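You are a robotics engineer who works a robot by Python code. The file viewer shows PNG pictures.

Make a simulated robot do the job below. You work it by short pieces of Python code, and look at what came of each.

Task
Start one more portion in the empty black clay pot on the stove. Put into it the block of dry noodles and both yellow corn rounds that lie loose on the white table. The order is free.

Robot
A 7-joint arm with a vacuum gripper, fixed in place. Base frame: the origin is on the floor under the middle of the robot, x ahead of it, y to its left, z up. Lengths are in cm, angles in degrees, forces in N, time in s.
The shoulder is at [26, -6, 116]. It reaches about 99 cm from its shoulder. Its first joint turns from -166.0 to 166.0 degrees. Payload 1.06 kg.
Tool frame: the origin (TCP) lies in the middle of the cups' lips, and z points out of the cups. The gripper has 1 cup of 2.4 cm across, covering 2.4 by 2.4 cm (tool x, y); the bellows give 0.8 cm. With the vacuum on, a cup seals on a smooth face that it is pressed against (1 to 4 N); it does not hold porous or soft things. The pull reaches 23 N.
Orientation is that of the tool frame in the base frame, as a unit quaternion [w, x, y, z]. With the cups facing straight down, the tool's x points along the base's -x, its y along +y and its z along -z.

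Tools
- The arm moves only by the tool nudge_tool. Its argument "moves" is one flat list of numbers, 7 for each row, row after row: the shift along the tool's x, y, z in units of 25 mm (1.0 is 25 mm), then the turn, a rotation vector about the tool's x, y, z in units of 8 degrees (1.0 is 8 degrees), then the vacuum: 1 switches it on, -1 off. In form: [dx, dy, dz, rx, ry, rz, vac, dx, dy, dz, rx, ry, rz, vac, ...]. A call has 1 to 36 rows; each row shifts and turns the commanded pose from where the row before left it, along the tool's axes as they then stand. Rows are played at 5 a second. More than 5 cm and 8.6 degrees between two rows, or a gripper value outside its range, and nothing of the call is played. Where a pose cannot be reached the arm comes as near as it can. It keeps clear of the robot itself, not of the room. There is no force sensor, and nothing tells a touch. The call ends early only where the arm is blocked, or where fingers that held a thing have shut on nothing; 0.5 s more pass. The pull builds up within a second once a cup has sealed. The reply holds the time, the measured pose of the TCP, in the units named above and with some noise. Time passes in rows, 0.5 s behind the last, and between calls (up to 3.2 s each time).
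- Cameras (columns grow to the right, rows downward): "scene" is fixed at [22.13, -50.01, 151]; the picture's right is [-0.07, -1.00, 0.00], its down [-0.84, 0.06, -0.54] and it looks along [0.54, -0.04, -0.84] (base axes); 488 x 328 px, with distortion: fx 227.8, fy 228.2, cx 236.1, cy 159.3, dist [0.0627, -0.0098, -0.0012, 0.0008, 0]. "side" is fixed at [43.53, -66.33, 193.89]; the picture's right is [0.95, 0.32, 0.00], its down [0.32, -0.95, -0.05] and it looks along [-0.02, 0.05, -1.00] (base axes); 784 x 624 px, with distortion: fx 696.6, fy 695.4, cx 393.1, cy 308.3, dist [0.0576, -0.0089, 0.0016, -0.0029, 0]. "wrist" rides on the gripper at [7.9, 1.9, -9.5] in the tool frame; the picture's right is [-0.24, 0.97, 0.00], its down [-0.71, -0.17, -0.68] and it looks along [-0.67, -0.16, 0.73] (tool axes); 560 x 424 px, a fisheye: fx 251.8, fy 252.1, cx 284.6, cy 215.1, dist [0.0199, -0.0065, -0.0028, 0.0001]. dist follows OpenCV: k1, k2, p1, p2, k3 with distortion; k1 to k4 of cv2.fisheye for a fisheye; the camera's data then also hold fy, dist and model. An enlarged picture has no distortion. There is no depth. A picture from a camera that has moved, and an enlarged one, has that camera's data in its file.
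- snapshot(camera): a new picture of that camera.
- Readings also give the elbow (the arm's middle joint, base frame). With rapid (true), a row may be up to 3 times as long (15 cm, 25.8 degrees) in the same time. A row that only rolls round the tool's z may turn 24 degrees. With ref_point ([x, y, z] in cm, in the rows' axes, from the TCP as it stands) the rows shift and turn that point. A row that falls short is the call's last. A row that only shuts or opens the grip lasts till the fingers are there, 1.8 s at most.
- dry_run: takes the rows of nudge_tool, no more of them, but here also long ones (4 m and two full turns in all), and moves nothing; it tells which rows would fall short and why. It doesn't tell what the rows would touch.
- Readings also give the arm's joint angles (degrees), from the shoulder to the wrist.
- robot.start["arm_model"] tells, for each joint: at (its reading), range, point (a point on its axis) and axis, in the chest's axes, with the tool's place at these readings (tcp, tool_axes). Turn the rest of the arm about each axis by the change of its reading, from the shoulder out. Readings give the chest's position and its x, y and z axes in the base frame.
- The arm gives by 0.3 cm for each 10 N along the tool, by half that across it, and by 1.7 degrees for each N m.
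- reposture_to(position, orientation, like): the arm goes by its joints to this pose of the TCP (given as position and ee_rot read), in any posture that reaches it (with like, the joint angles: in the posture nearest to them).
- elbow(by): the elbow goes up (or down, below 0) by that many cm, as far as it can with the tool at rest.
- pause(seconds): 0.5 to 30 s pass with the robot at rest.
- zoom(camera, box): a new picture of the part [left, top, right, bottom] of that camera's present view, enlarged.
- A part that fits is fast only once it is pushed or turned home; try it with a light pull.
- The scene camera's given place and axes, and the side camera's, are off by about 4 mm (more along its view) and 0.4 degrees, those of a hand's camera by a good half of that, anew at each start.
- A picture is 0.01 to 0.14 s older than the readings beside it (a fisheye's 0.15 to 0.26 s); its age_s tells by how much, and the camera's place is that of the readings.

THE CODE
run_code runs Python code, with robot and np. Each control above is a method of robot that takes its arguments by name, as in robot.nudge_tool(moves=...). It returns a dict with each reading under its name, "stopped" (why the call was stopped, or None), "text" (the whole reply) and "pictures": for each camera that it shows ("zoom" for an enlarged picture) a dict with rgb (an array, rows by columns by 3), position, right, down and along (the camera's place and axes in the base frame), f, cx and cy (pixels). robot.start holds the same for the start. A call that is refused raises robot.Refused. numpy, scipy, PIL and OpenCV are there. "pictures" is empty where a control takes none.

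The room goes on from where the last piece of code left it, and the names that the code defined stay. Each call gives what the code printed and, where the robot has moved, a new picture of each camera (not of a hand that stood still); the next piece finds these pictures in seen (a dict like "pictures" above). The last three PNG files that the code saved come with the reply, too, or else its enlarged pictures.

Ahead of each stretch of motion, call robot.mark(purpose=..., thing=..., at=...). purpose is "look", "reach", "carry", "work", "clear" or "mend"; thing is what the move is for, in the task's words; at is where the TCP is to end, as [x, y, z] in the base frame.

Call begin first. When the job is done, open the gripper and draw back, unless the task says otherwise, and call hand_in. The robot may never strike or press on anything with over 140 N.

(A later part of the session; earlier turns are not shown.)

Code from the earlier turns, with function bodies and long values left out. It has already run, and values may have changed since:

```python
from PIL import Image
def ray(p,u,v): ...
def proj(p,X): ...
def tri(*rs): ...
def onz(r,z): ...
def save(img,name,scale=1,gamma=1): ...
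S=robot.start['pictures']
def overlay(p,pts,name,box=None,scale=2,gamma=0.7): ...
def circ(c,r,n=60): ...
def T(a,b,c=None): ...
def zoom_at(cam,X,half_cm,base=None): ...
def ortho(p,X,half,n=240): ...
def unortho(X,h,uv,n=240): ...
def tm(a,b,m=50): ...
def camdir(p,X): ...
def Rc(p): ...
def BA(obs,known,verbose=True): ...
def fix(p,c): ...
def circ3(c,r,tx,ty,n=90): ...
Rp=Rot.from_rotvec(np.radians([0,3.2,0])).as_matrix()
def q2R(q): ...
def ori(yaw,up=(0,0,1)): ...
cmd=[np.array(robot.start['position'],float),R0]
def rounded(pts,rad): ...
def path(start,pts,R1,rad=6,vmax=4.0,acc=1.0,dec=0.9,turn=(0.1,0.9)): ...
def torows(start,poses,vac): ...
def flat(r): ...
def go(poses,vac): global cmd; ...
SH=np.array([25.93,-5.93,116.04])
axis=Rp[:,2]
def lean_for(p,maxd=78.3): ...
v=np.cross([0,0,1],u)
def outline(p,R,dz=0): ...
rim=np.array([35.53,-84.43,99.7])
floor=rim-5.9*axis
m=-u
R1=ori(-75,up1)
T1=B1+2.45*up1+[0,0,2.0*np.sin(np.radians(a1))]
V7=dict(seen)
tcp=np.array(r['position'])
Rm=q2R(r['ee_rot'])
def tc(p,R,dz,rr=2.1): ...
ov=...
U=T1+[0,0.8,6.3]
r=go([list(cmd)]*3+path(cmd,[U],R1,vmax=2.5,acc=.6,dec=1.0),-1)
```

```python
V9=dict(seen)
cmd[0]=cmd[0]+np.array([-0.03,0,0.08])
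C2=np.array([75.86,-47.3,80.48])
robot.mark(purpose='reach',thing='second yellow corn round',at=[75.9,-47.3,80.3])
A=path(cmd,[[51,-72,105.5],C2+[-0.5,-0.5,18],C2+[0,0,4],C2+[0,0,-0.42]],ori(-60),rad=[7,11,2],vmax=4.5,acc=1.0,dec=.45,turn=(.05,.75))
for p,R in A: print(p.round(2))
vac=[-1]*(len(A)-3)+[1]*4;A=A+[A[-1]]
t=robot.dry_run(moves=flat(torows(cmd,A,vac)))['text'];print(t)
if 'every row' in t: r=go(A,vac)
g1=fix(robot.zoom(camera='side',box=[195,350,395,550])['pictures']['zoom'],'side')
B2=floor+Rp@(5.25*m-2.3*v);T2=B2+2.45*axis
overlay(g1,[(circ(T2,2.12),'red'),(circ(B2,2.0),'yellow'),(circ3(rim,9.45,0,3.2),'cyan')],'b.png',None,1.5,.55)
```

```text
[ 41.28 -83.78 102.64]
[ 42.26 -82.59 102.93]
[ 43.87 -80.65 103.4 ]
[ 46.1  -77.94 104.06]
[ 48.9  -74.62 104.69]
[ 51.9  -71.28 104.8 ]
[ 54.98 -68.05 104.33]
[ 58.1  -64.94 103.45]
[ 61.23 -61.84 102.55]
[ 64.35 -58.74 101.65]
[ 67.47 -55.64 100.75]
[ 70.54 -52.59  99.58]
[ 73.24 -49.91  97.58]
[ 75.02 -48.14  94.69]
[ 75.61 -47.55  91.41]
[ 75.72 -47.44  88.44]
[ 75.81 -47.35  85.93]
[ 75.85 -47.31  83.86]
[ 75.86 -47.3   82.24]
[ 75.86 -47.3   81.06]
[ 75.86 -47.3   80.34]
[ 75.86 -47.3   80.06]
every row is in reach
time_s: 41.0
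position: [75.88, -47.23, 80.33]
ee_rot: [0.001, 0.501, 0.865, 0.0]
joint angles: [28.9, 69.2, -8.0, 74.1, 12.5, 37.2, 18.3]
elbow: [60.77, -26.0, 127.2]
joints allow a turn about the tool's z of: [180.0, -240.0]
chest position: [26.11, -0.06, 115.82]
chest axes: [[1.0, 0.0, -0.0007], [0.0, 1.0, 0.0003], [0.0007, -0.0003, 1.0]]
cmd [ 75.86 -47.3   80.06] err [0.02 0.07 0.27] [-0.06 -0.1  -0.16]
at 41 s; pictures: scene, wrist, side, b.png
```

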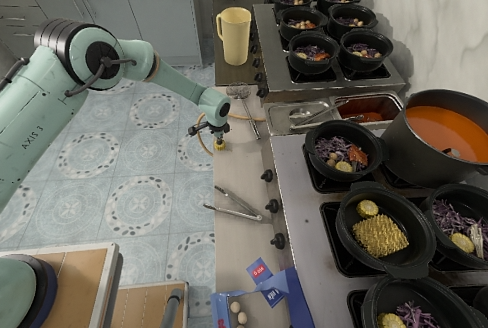

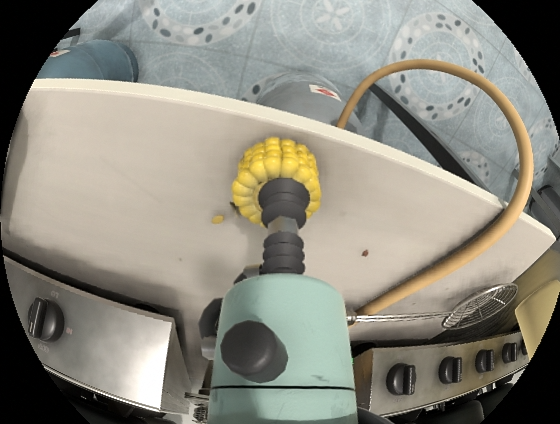

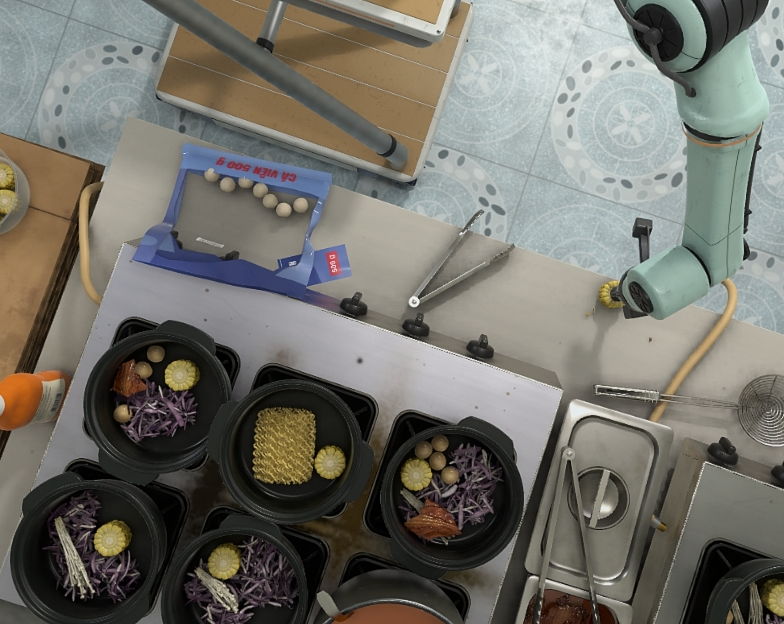

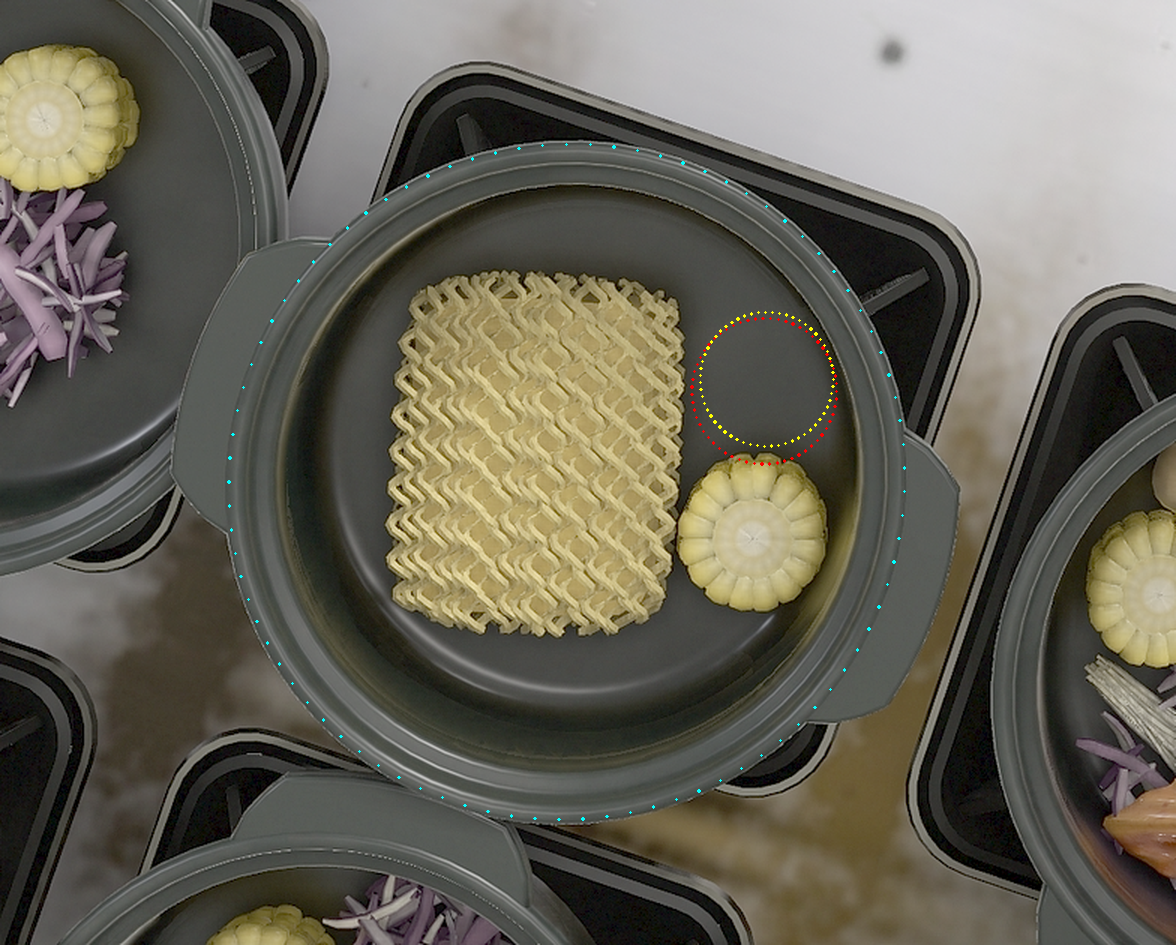

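```python
B2=floor+Rp@(5.2*m-2.45*v);T2=B2+2.45*axis
robot.mark(purpose='carry',thing='second yellow corn round',at=[float(x) for x in T2.round(1)])
r=go(path(cmd,[C2+[0,0,4.5]],ori(-60),vmax=2.5,acc=.6,dec=.9),1)
w=robot.zoom(camera='wrist',box=[215,115,350,250]);wz=fix(w['pictures']['zoom'],'wrist')
tcp=np.array(r['position']);Rm=q2R(r['ee_rot'])
overlay(wz,[(tc(tcp,Rm,0,1.22),'cyan'),(tc(tcp,Rm,.3),'blue'),(tc(tcp,Rm,2.3),'blue')],'a.png',None,1.8,.8)
```

```text
time_s: 43.3
position: [75.79, -47.28, 84.96]
ee_rot: [0.001, 0.501, 0.865, 0.0]
joint angles: [28.6, 64.2, -8.7, 76.6, 12.4, 40.0, 18.2]
elbow: [60.06, -25.07, 130.42]
joints allow a turn about the tool's z of: [180.0, -240.0]
chest position: [26.13, -0.08, 115.81]
chest axes: [[1.0, 0.0, -0.0009], [0.0, 1.0, 0.0005], [0.0009, -0.0005, 1.0]]
cmd [ 75.86 -47.3   84.98] err [-0.07  0.02 -0.02] [-0.06 -0.1  -0.16]
at 43 s; pictures: scene, wrist, side, a.png
```

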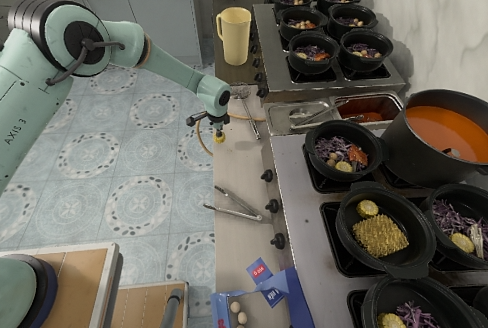

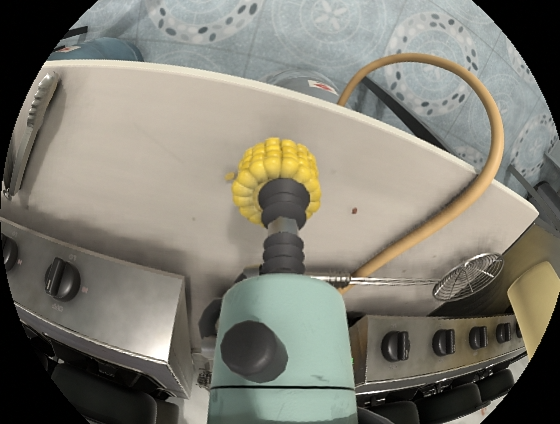

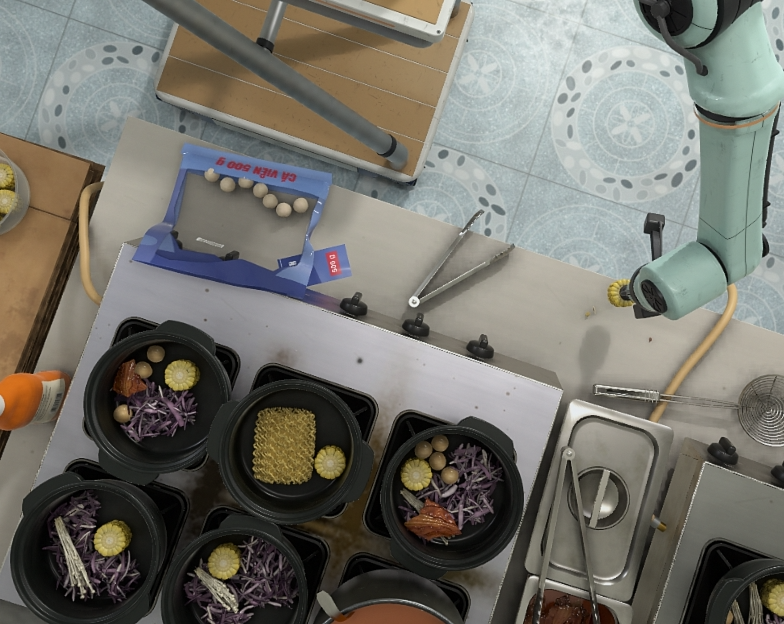

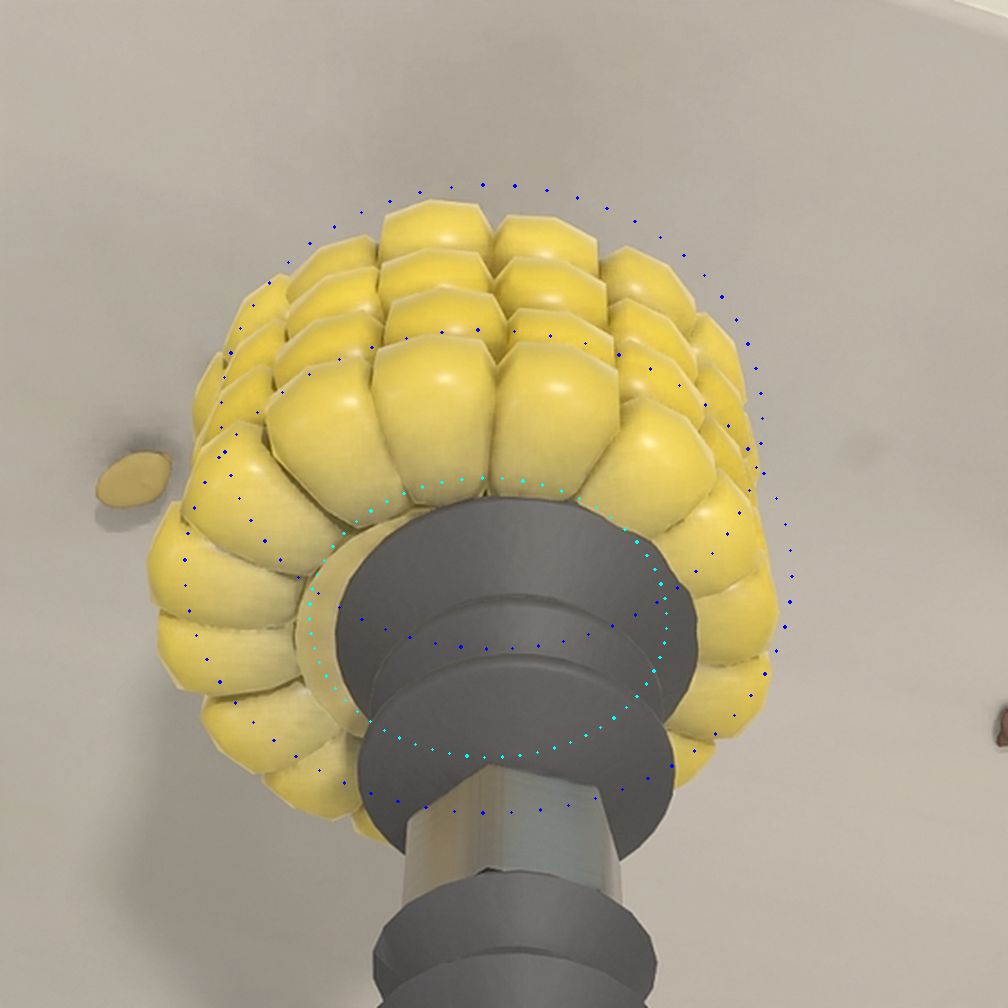

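```python
c1top=onz(ray(g1,752.5/1.5,537/1.5),96.1);want=onz(ray(g1,765/1.5,384/1.5),96.1)
print(c1top,T1,want,T2,np.linalg.norm(want-c1top),np.hypot(*(Rp.T@(want-rim))[:2]))
R2=ori(-75,axis);offt=np.array([0.08,-0.33,0])
T2=want-R2.apply(offt);T2[2]=96.15;print(T2)
Cp=path(cmd,[[73.5,-49.6,105.5],T2+[-0.2,0,9.5],T2+axis*3.3+[-0.08,-0.08,0]],R2,rad=[13,3],vmax=4.2,acc=1.0,dec=.5,turn=(0.15,0.85))
for p,R in Cp[-9:]: print(p.round(1),round(np.linalg.norm(p-19.8*R.apply([0,0,1])-SH),2),round(np.hypot(*(p+R.apply(offt)-rim)[:2]),2))
```

```text
[ 40.87 -84.97  96.1 ] [ 40.94327924 -85.02421369  96.14957456] [ 39.79 -80.65  96.1 ] [ 39.71928041 -80.71762269  96.0103951 ] 4.4529540756670665 5.842030706272859
[ 40.12893175 -80.64186378  96.15      ]
[ 47.5 -73.7 105.6] 71.98 15.82
[ 44.9 -76.1 105.6] 73.53 12.28
[ 42.6 -78.2 105.6] 74.97 9.21
[ 40.8 -79.9 105.2] 76.18 6.68
[ 40.1 -80.6 103.4] 76.58 5.66
[ 40.1 -80.7 101.7] 76.5 5.66
[ 40.2 -80.7 100.5] 76.46 5.69
[ 40.2 -80.7  99.7] 76.43 5.71
[ 40.2 -80.7  99.4] 76.43 5.72
at 43 s; pictures: none, as the robot has not moved
```

```python
T2=T2+[-0.04,-0.05,0]
t=robot.dry_run(moves=flat(torows(cmd,Cp,1)))['text'];print(t)
if 'every row' in t: r=go(Cp,1)
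sn=robot.snapshot(camera='wrist')['pictures']['wrist']
tcp=np.array(r['position']);Rm=q2R(r['ee_rot']);cc=tcp+Rm.apply(offt);ct=T2+R2.apply(offt)
ov=[(circ3(rim,9.45,0,3.2),'cyan'),(tc(cc,Rm,.3),'blue'),(tc(cc,Rm,2.3),'blue'),(tc(ct,R2,.3),'red'),(tc(ct,R2,2.3),'lime')]
overlay(fix(sn,'wrist'),ov,'a.png',[80,20,420,290],4,.5)
overlay(fix(zoom_at('scene',rim,11),'scene'),ov,'b.png',None,2.5,.55)
```

```text
every row is in reach
time_s: 48.2
position: [40.2, -80.63, 99.34]
ee_rot: [-0.021, 0.608, 0.793, -0.018]
joint angles: [70.2, 69.7, -9.7, 39.1, 6.4, 72.3, -0.8]
elbow: [38.6, -43.96, 126.75]
joints allow a turn about the tool's z of: [180.0, -190.0]
chest position: [26.2, -0.07, 116.1]
chest axes: [[1.0, 0.0, -0.0008], [0.0, 1.0, 0.0009], [0.0008, -0.0009, 1.0]]
cmd [ 40.23 -80.72  99.44] err [-0.03  0.09 -0.1 ] [-0.17 -0.03  0.05]
at 48 s; pictures: scene, wrist, side, a.png, b.png
```

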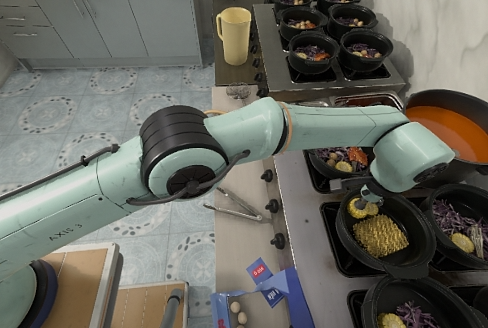

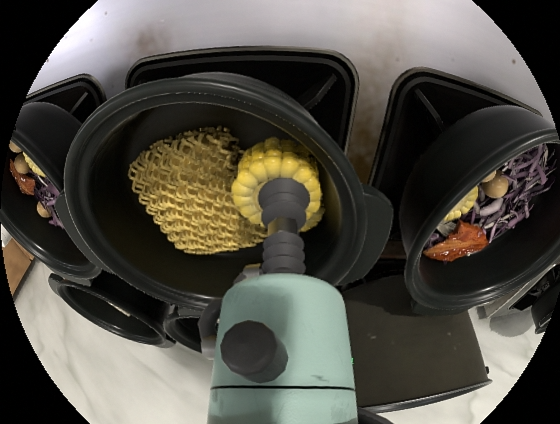

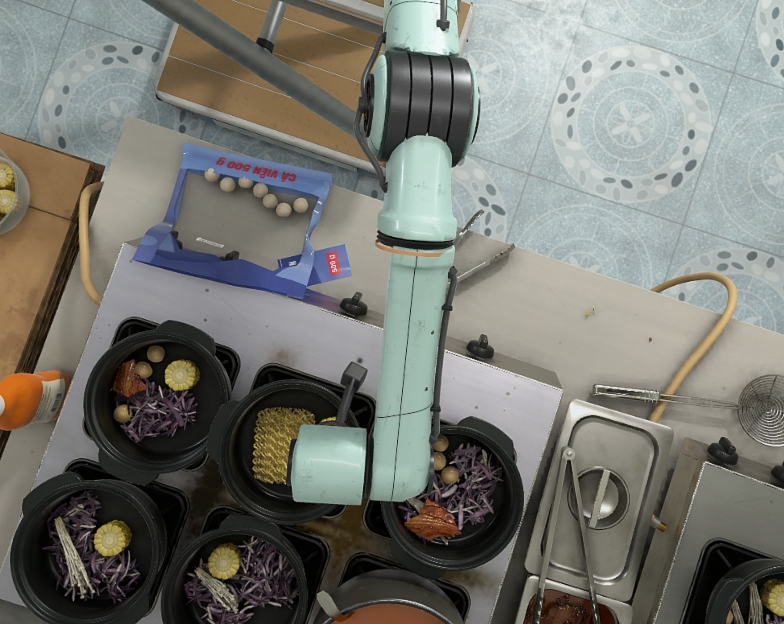

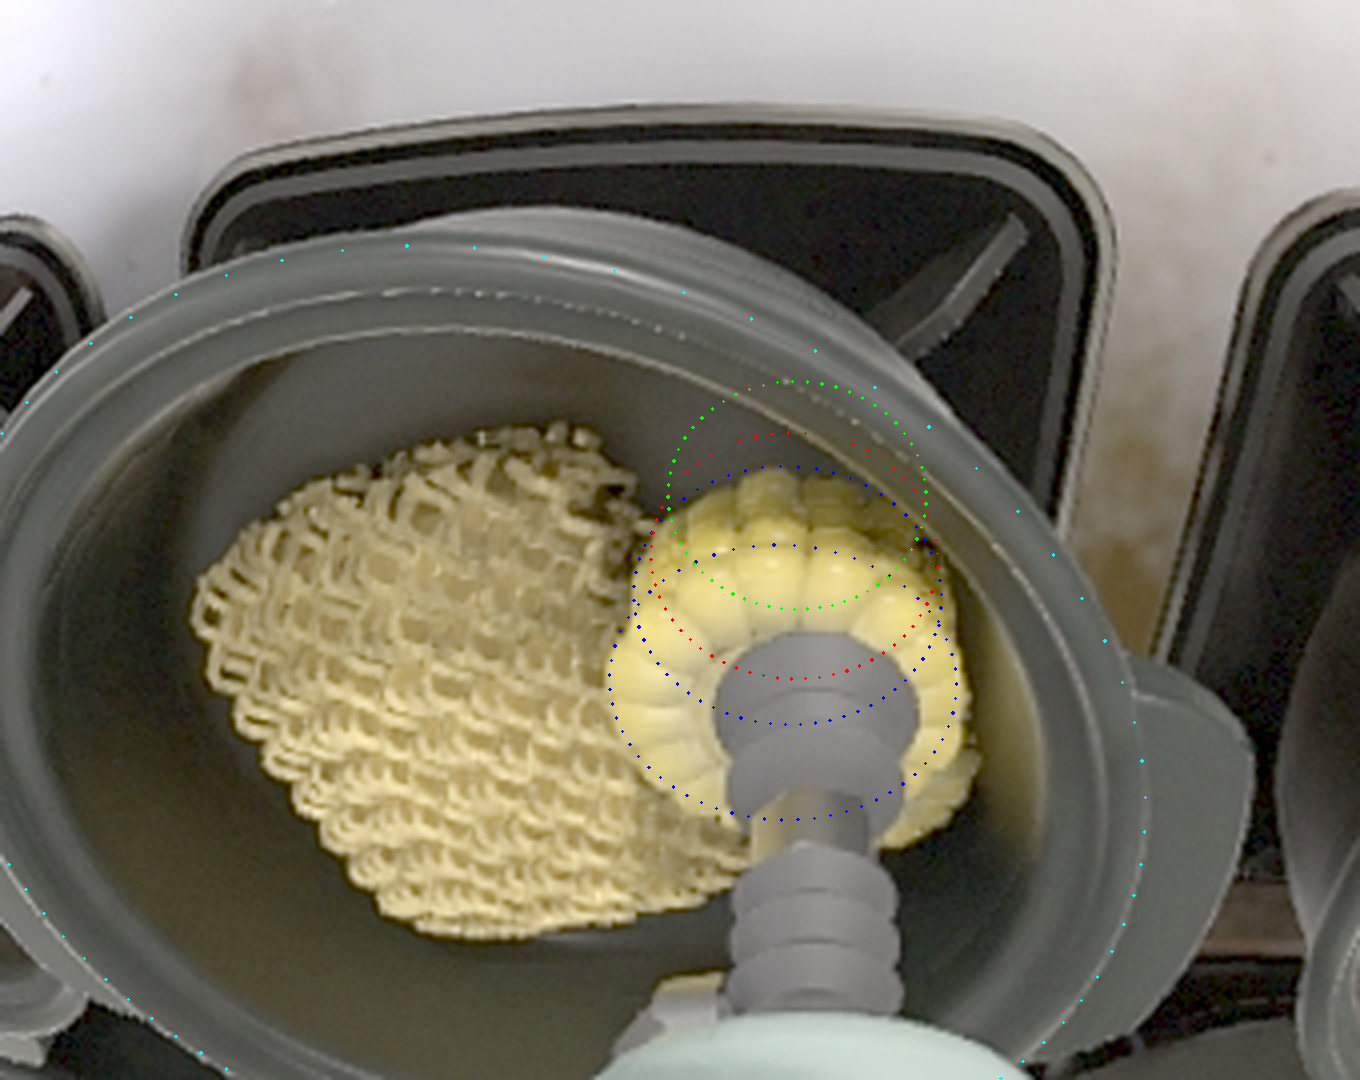

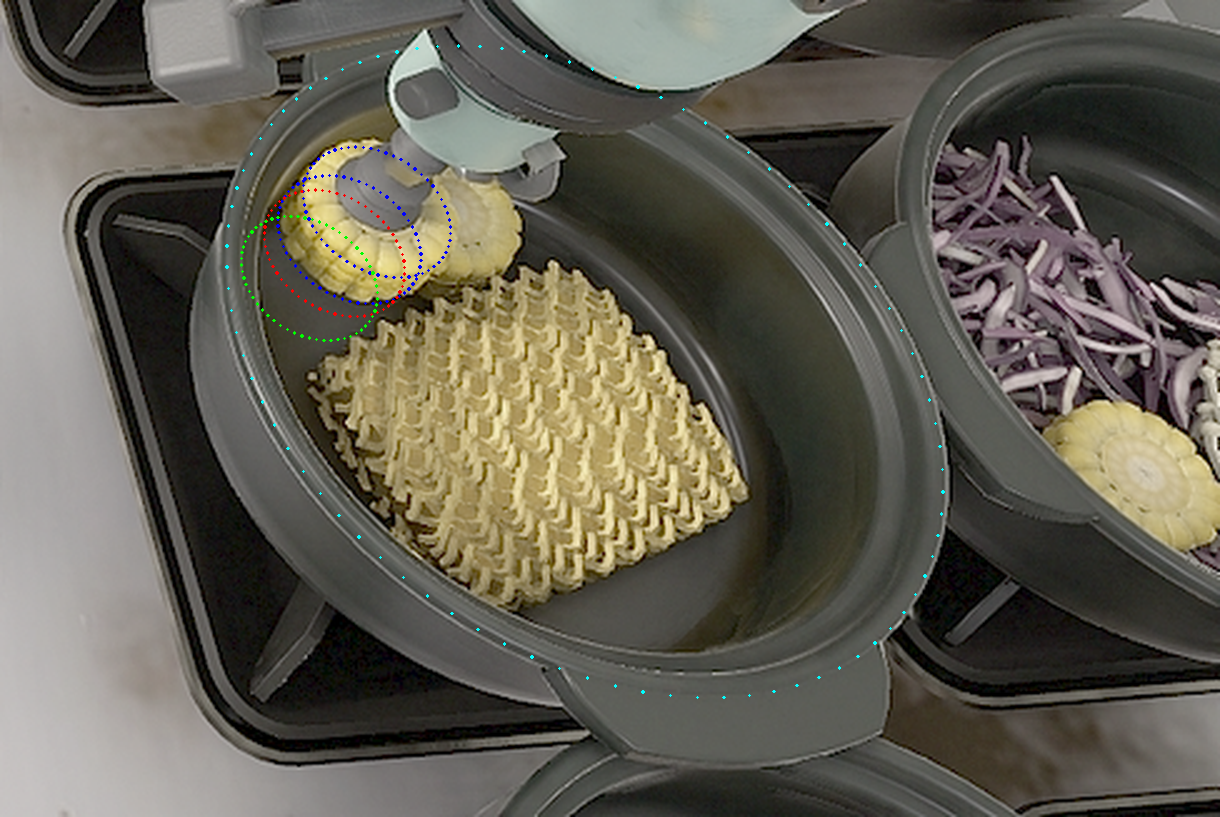

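```python
r=go(path(cmd,[T2+[-0.06,0,0.0]],R2,vmax=1.5,acc=.7,dec=.25),1)
overlay(fix(zoom_at('scene',rim,11),'scene'),ov[:1],'b.png',None,2.5,.55)
save(robot.zoom(camera='wrist',box=[190,90,380,280])['pictures']['zoom']['rgb'],'a.png',1.8,.55)
```

```text
time_s: 49.5
position: [40.09, -80.7, 96.28]
ee_rot: [-0.02, 0.609, 0.793, -0.018]
joint angles: [70.4, 71.7, -9.7, 39.9, 6.5, 69.5, -0.9]
elbow: [38.74, -44.41, 125.42]
joints allow a turn about the tool's z of: [180.0, -190.0]
chest position: [26.19, -0.06, 116.1]
chest axes: [[1.0, 0.0, -0.0007], [0.0, 1.0, 0.0008], [0.0007, -0.0008, 1.0]]
cmd [ 40.03 -80.69  96.15] err [ 0.06 -0.01  0.13] [-0.24 -0.13 -0.04]
at 50 s; pictures: scene, wrist, side, b.png, a.png
```

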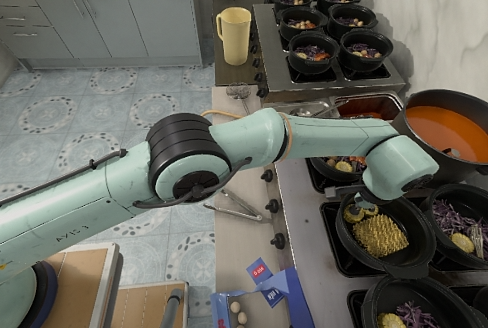

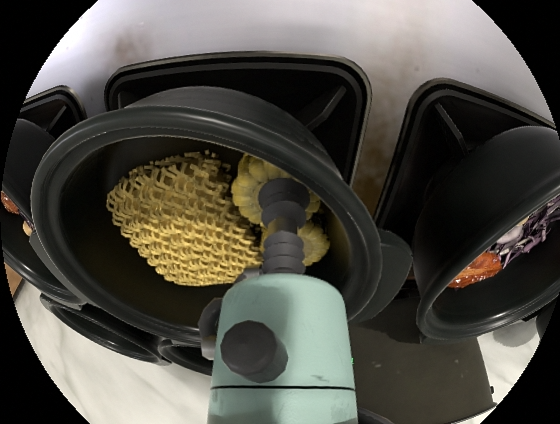

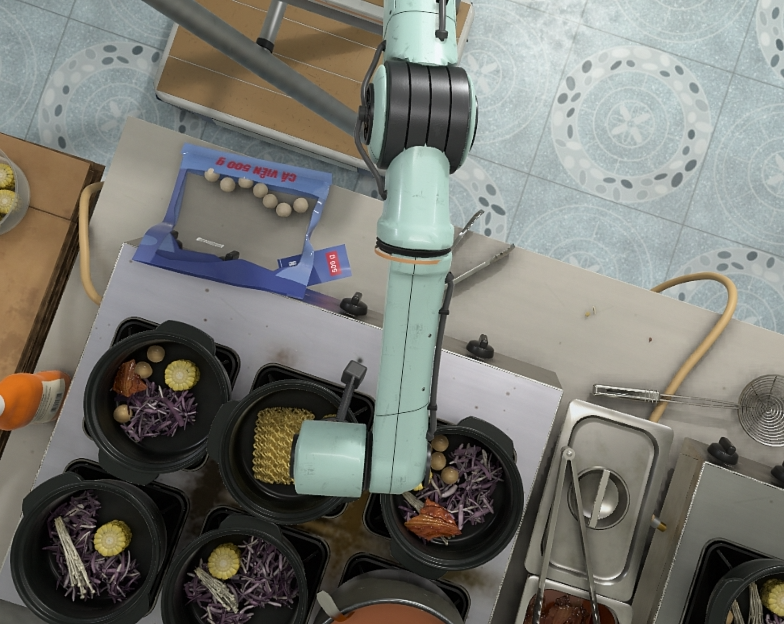

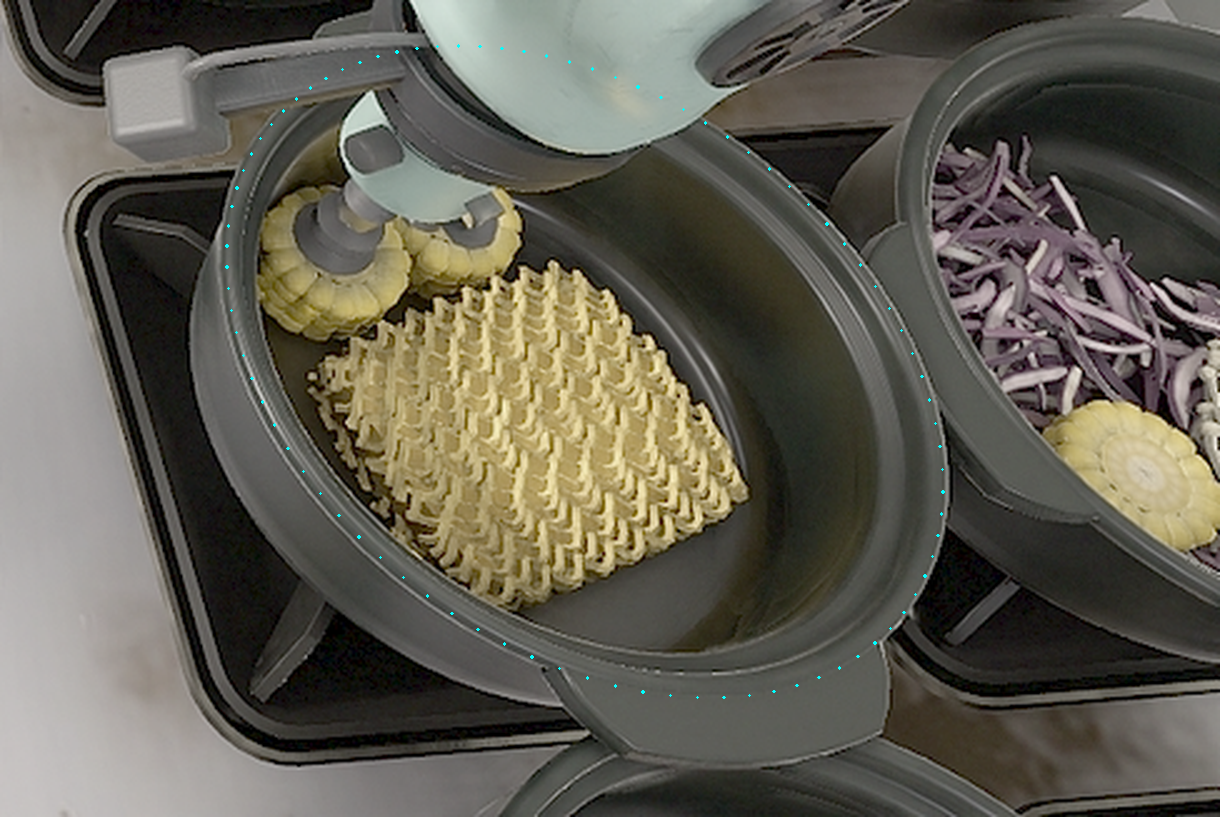

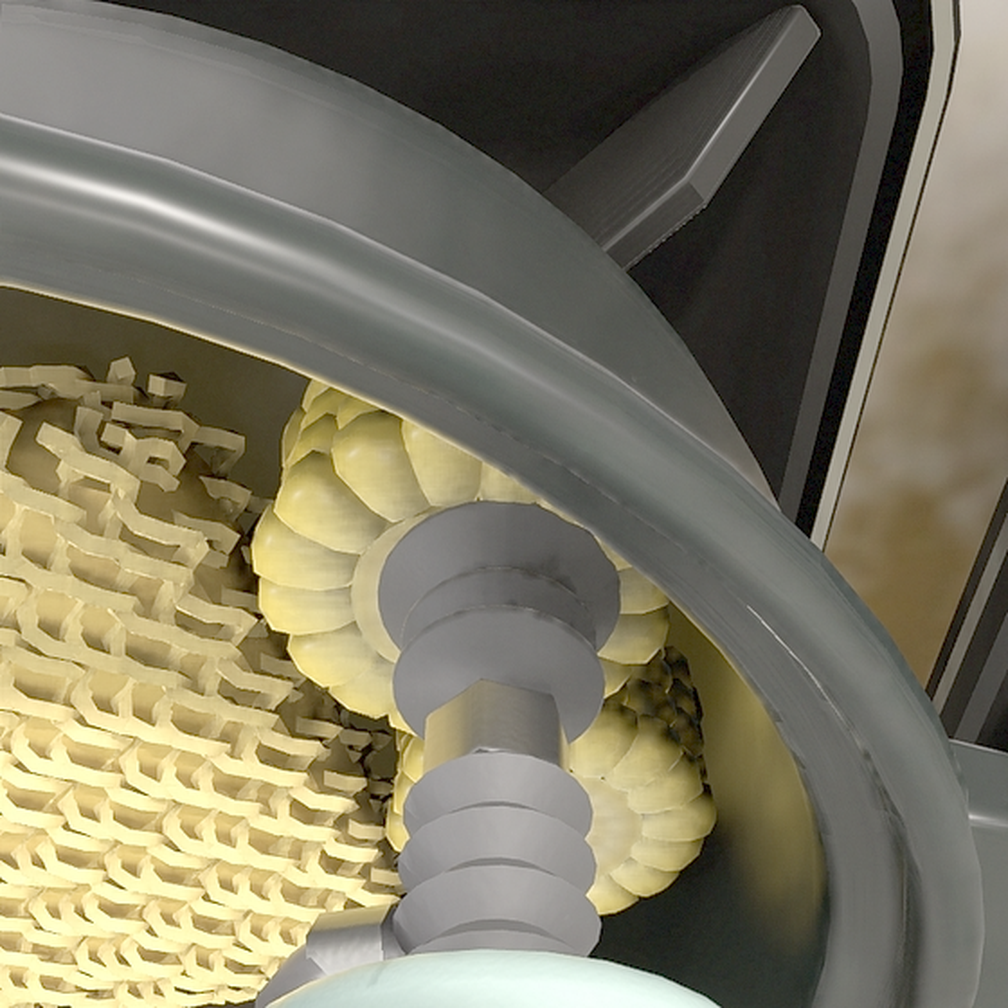

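```python
END=np.array([43.,-63.,113.])
robot.mark(purpose='clear',thing='second yellow corn round',at=[43,-63,113])
A=[list(cmd)]*3+path(cmd,[T2+[0.2,0,13],END],ori(-75),rad=7,vmax=4,acc=.6,dec=.9,turn=(.3,.9))
r=go(A,-1)
e1=robot.zoom(camera='side',box=[195,350,395,550])['pictures']['zoom'];e2=robot.zoom(camera='scene',box=[315,170,450,290])['pictures']['zoom']
save(e1['rgb'],'a.png',1.3,.65)
now=robot.snapshot(camera='side')['pictures']['side']['rgb']
Image.fromarray(np.clip(np.abs(now.astype(int)-S['side']['rgb'].astype(int))*3,0,255).astype(np.uint8)).save('b.png')
```

```text
time_s: 54.0
position: [43.24, -63.05, 113.07]
ee_rot: [0.0, 0.609, 0.793, 0.0]
joint angles: [56.2, 34.6, -15.9, 86.7, 10.4, 60.0, 0.4]
elbow: [39.92, -28.7, 148.01]
joints allow a turn about the tool's z of: [200.0, -230.0]
chest position: [26.22, -0.11, 116.09]
chest axes: [[1.0, 0.0001, -0.0009], [-0.0001, 1.0, 0.0012], [0.0009, -0.0012, 1.0]]
cmd [ 43. -63. 113.] err [ 0.24 -0.05  0.07] [-0.    0.   -0.05]
at 54 s; pictures: scene, wrist, side, a.png, b.png
```

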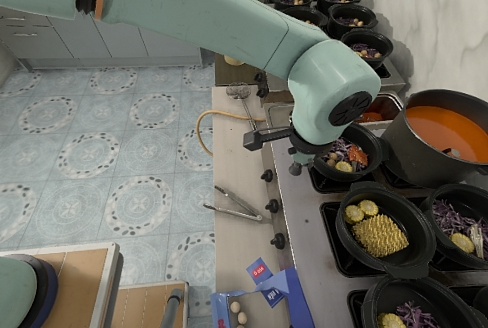

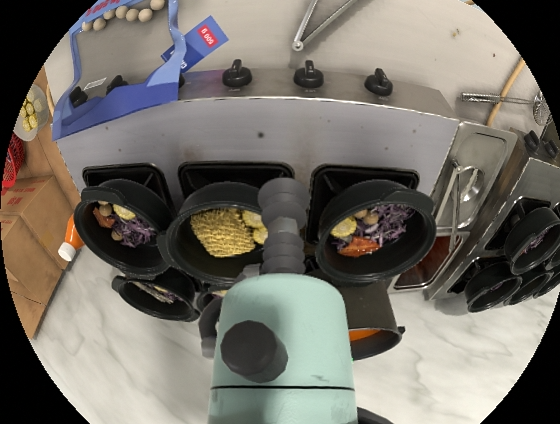

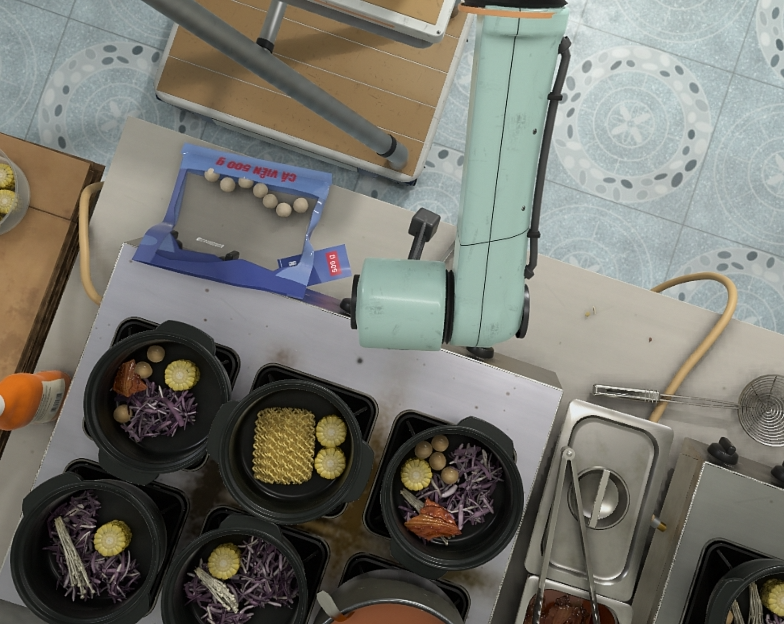

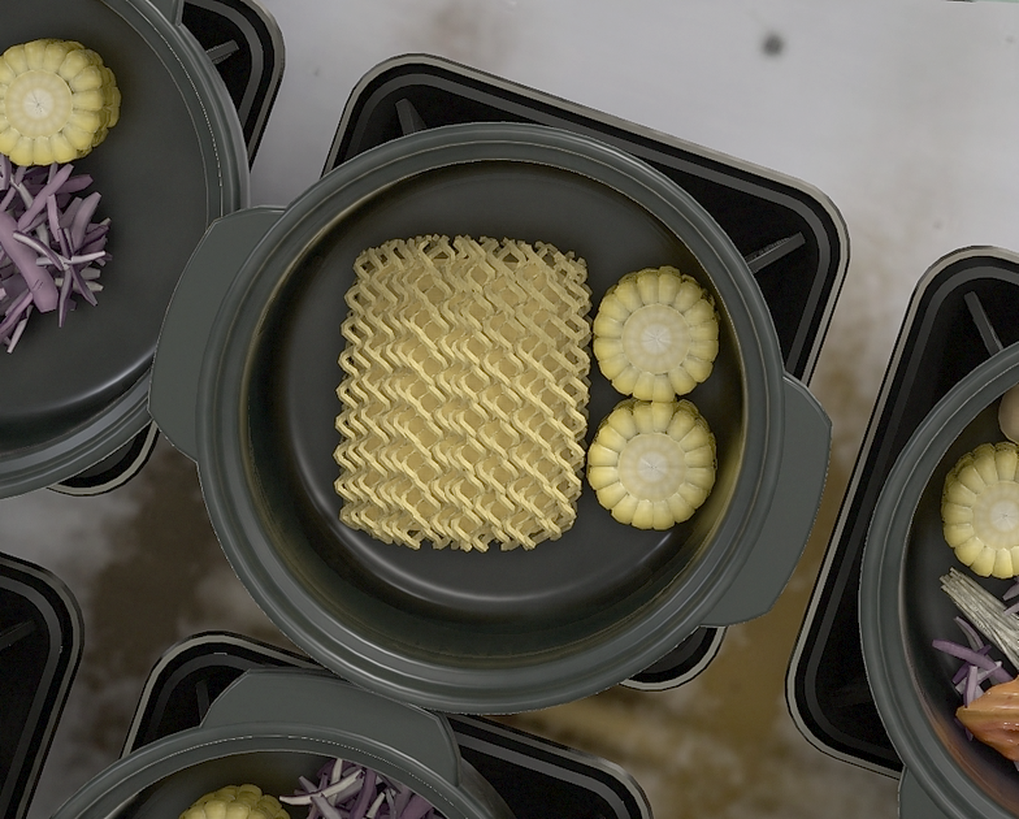

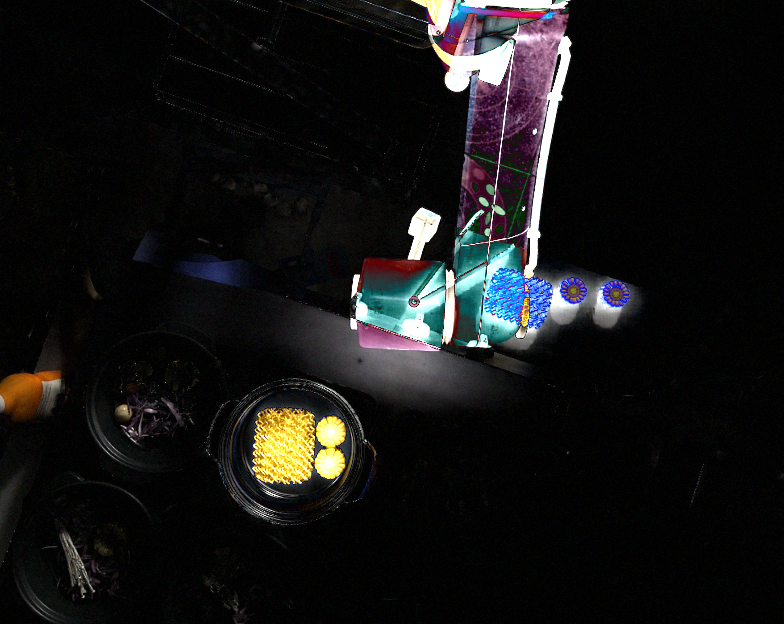

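Request:
hand_in()

```text
Handed in.
```

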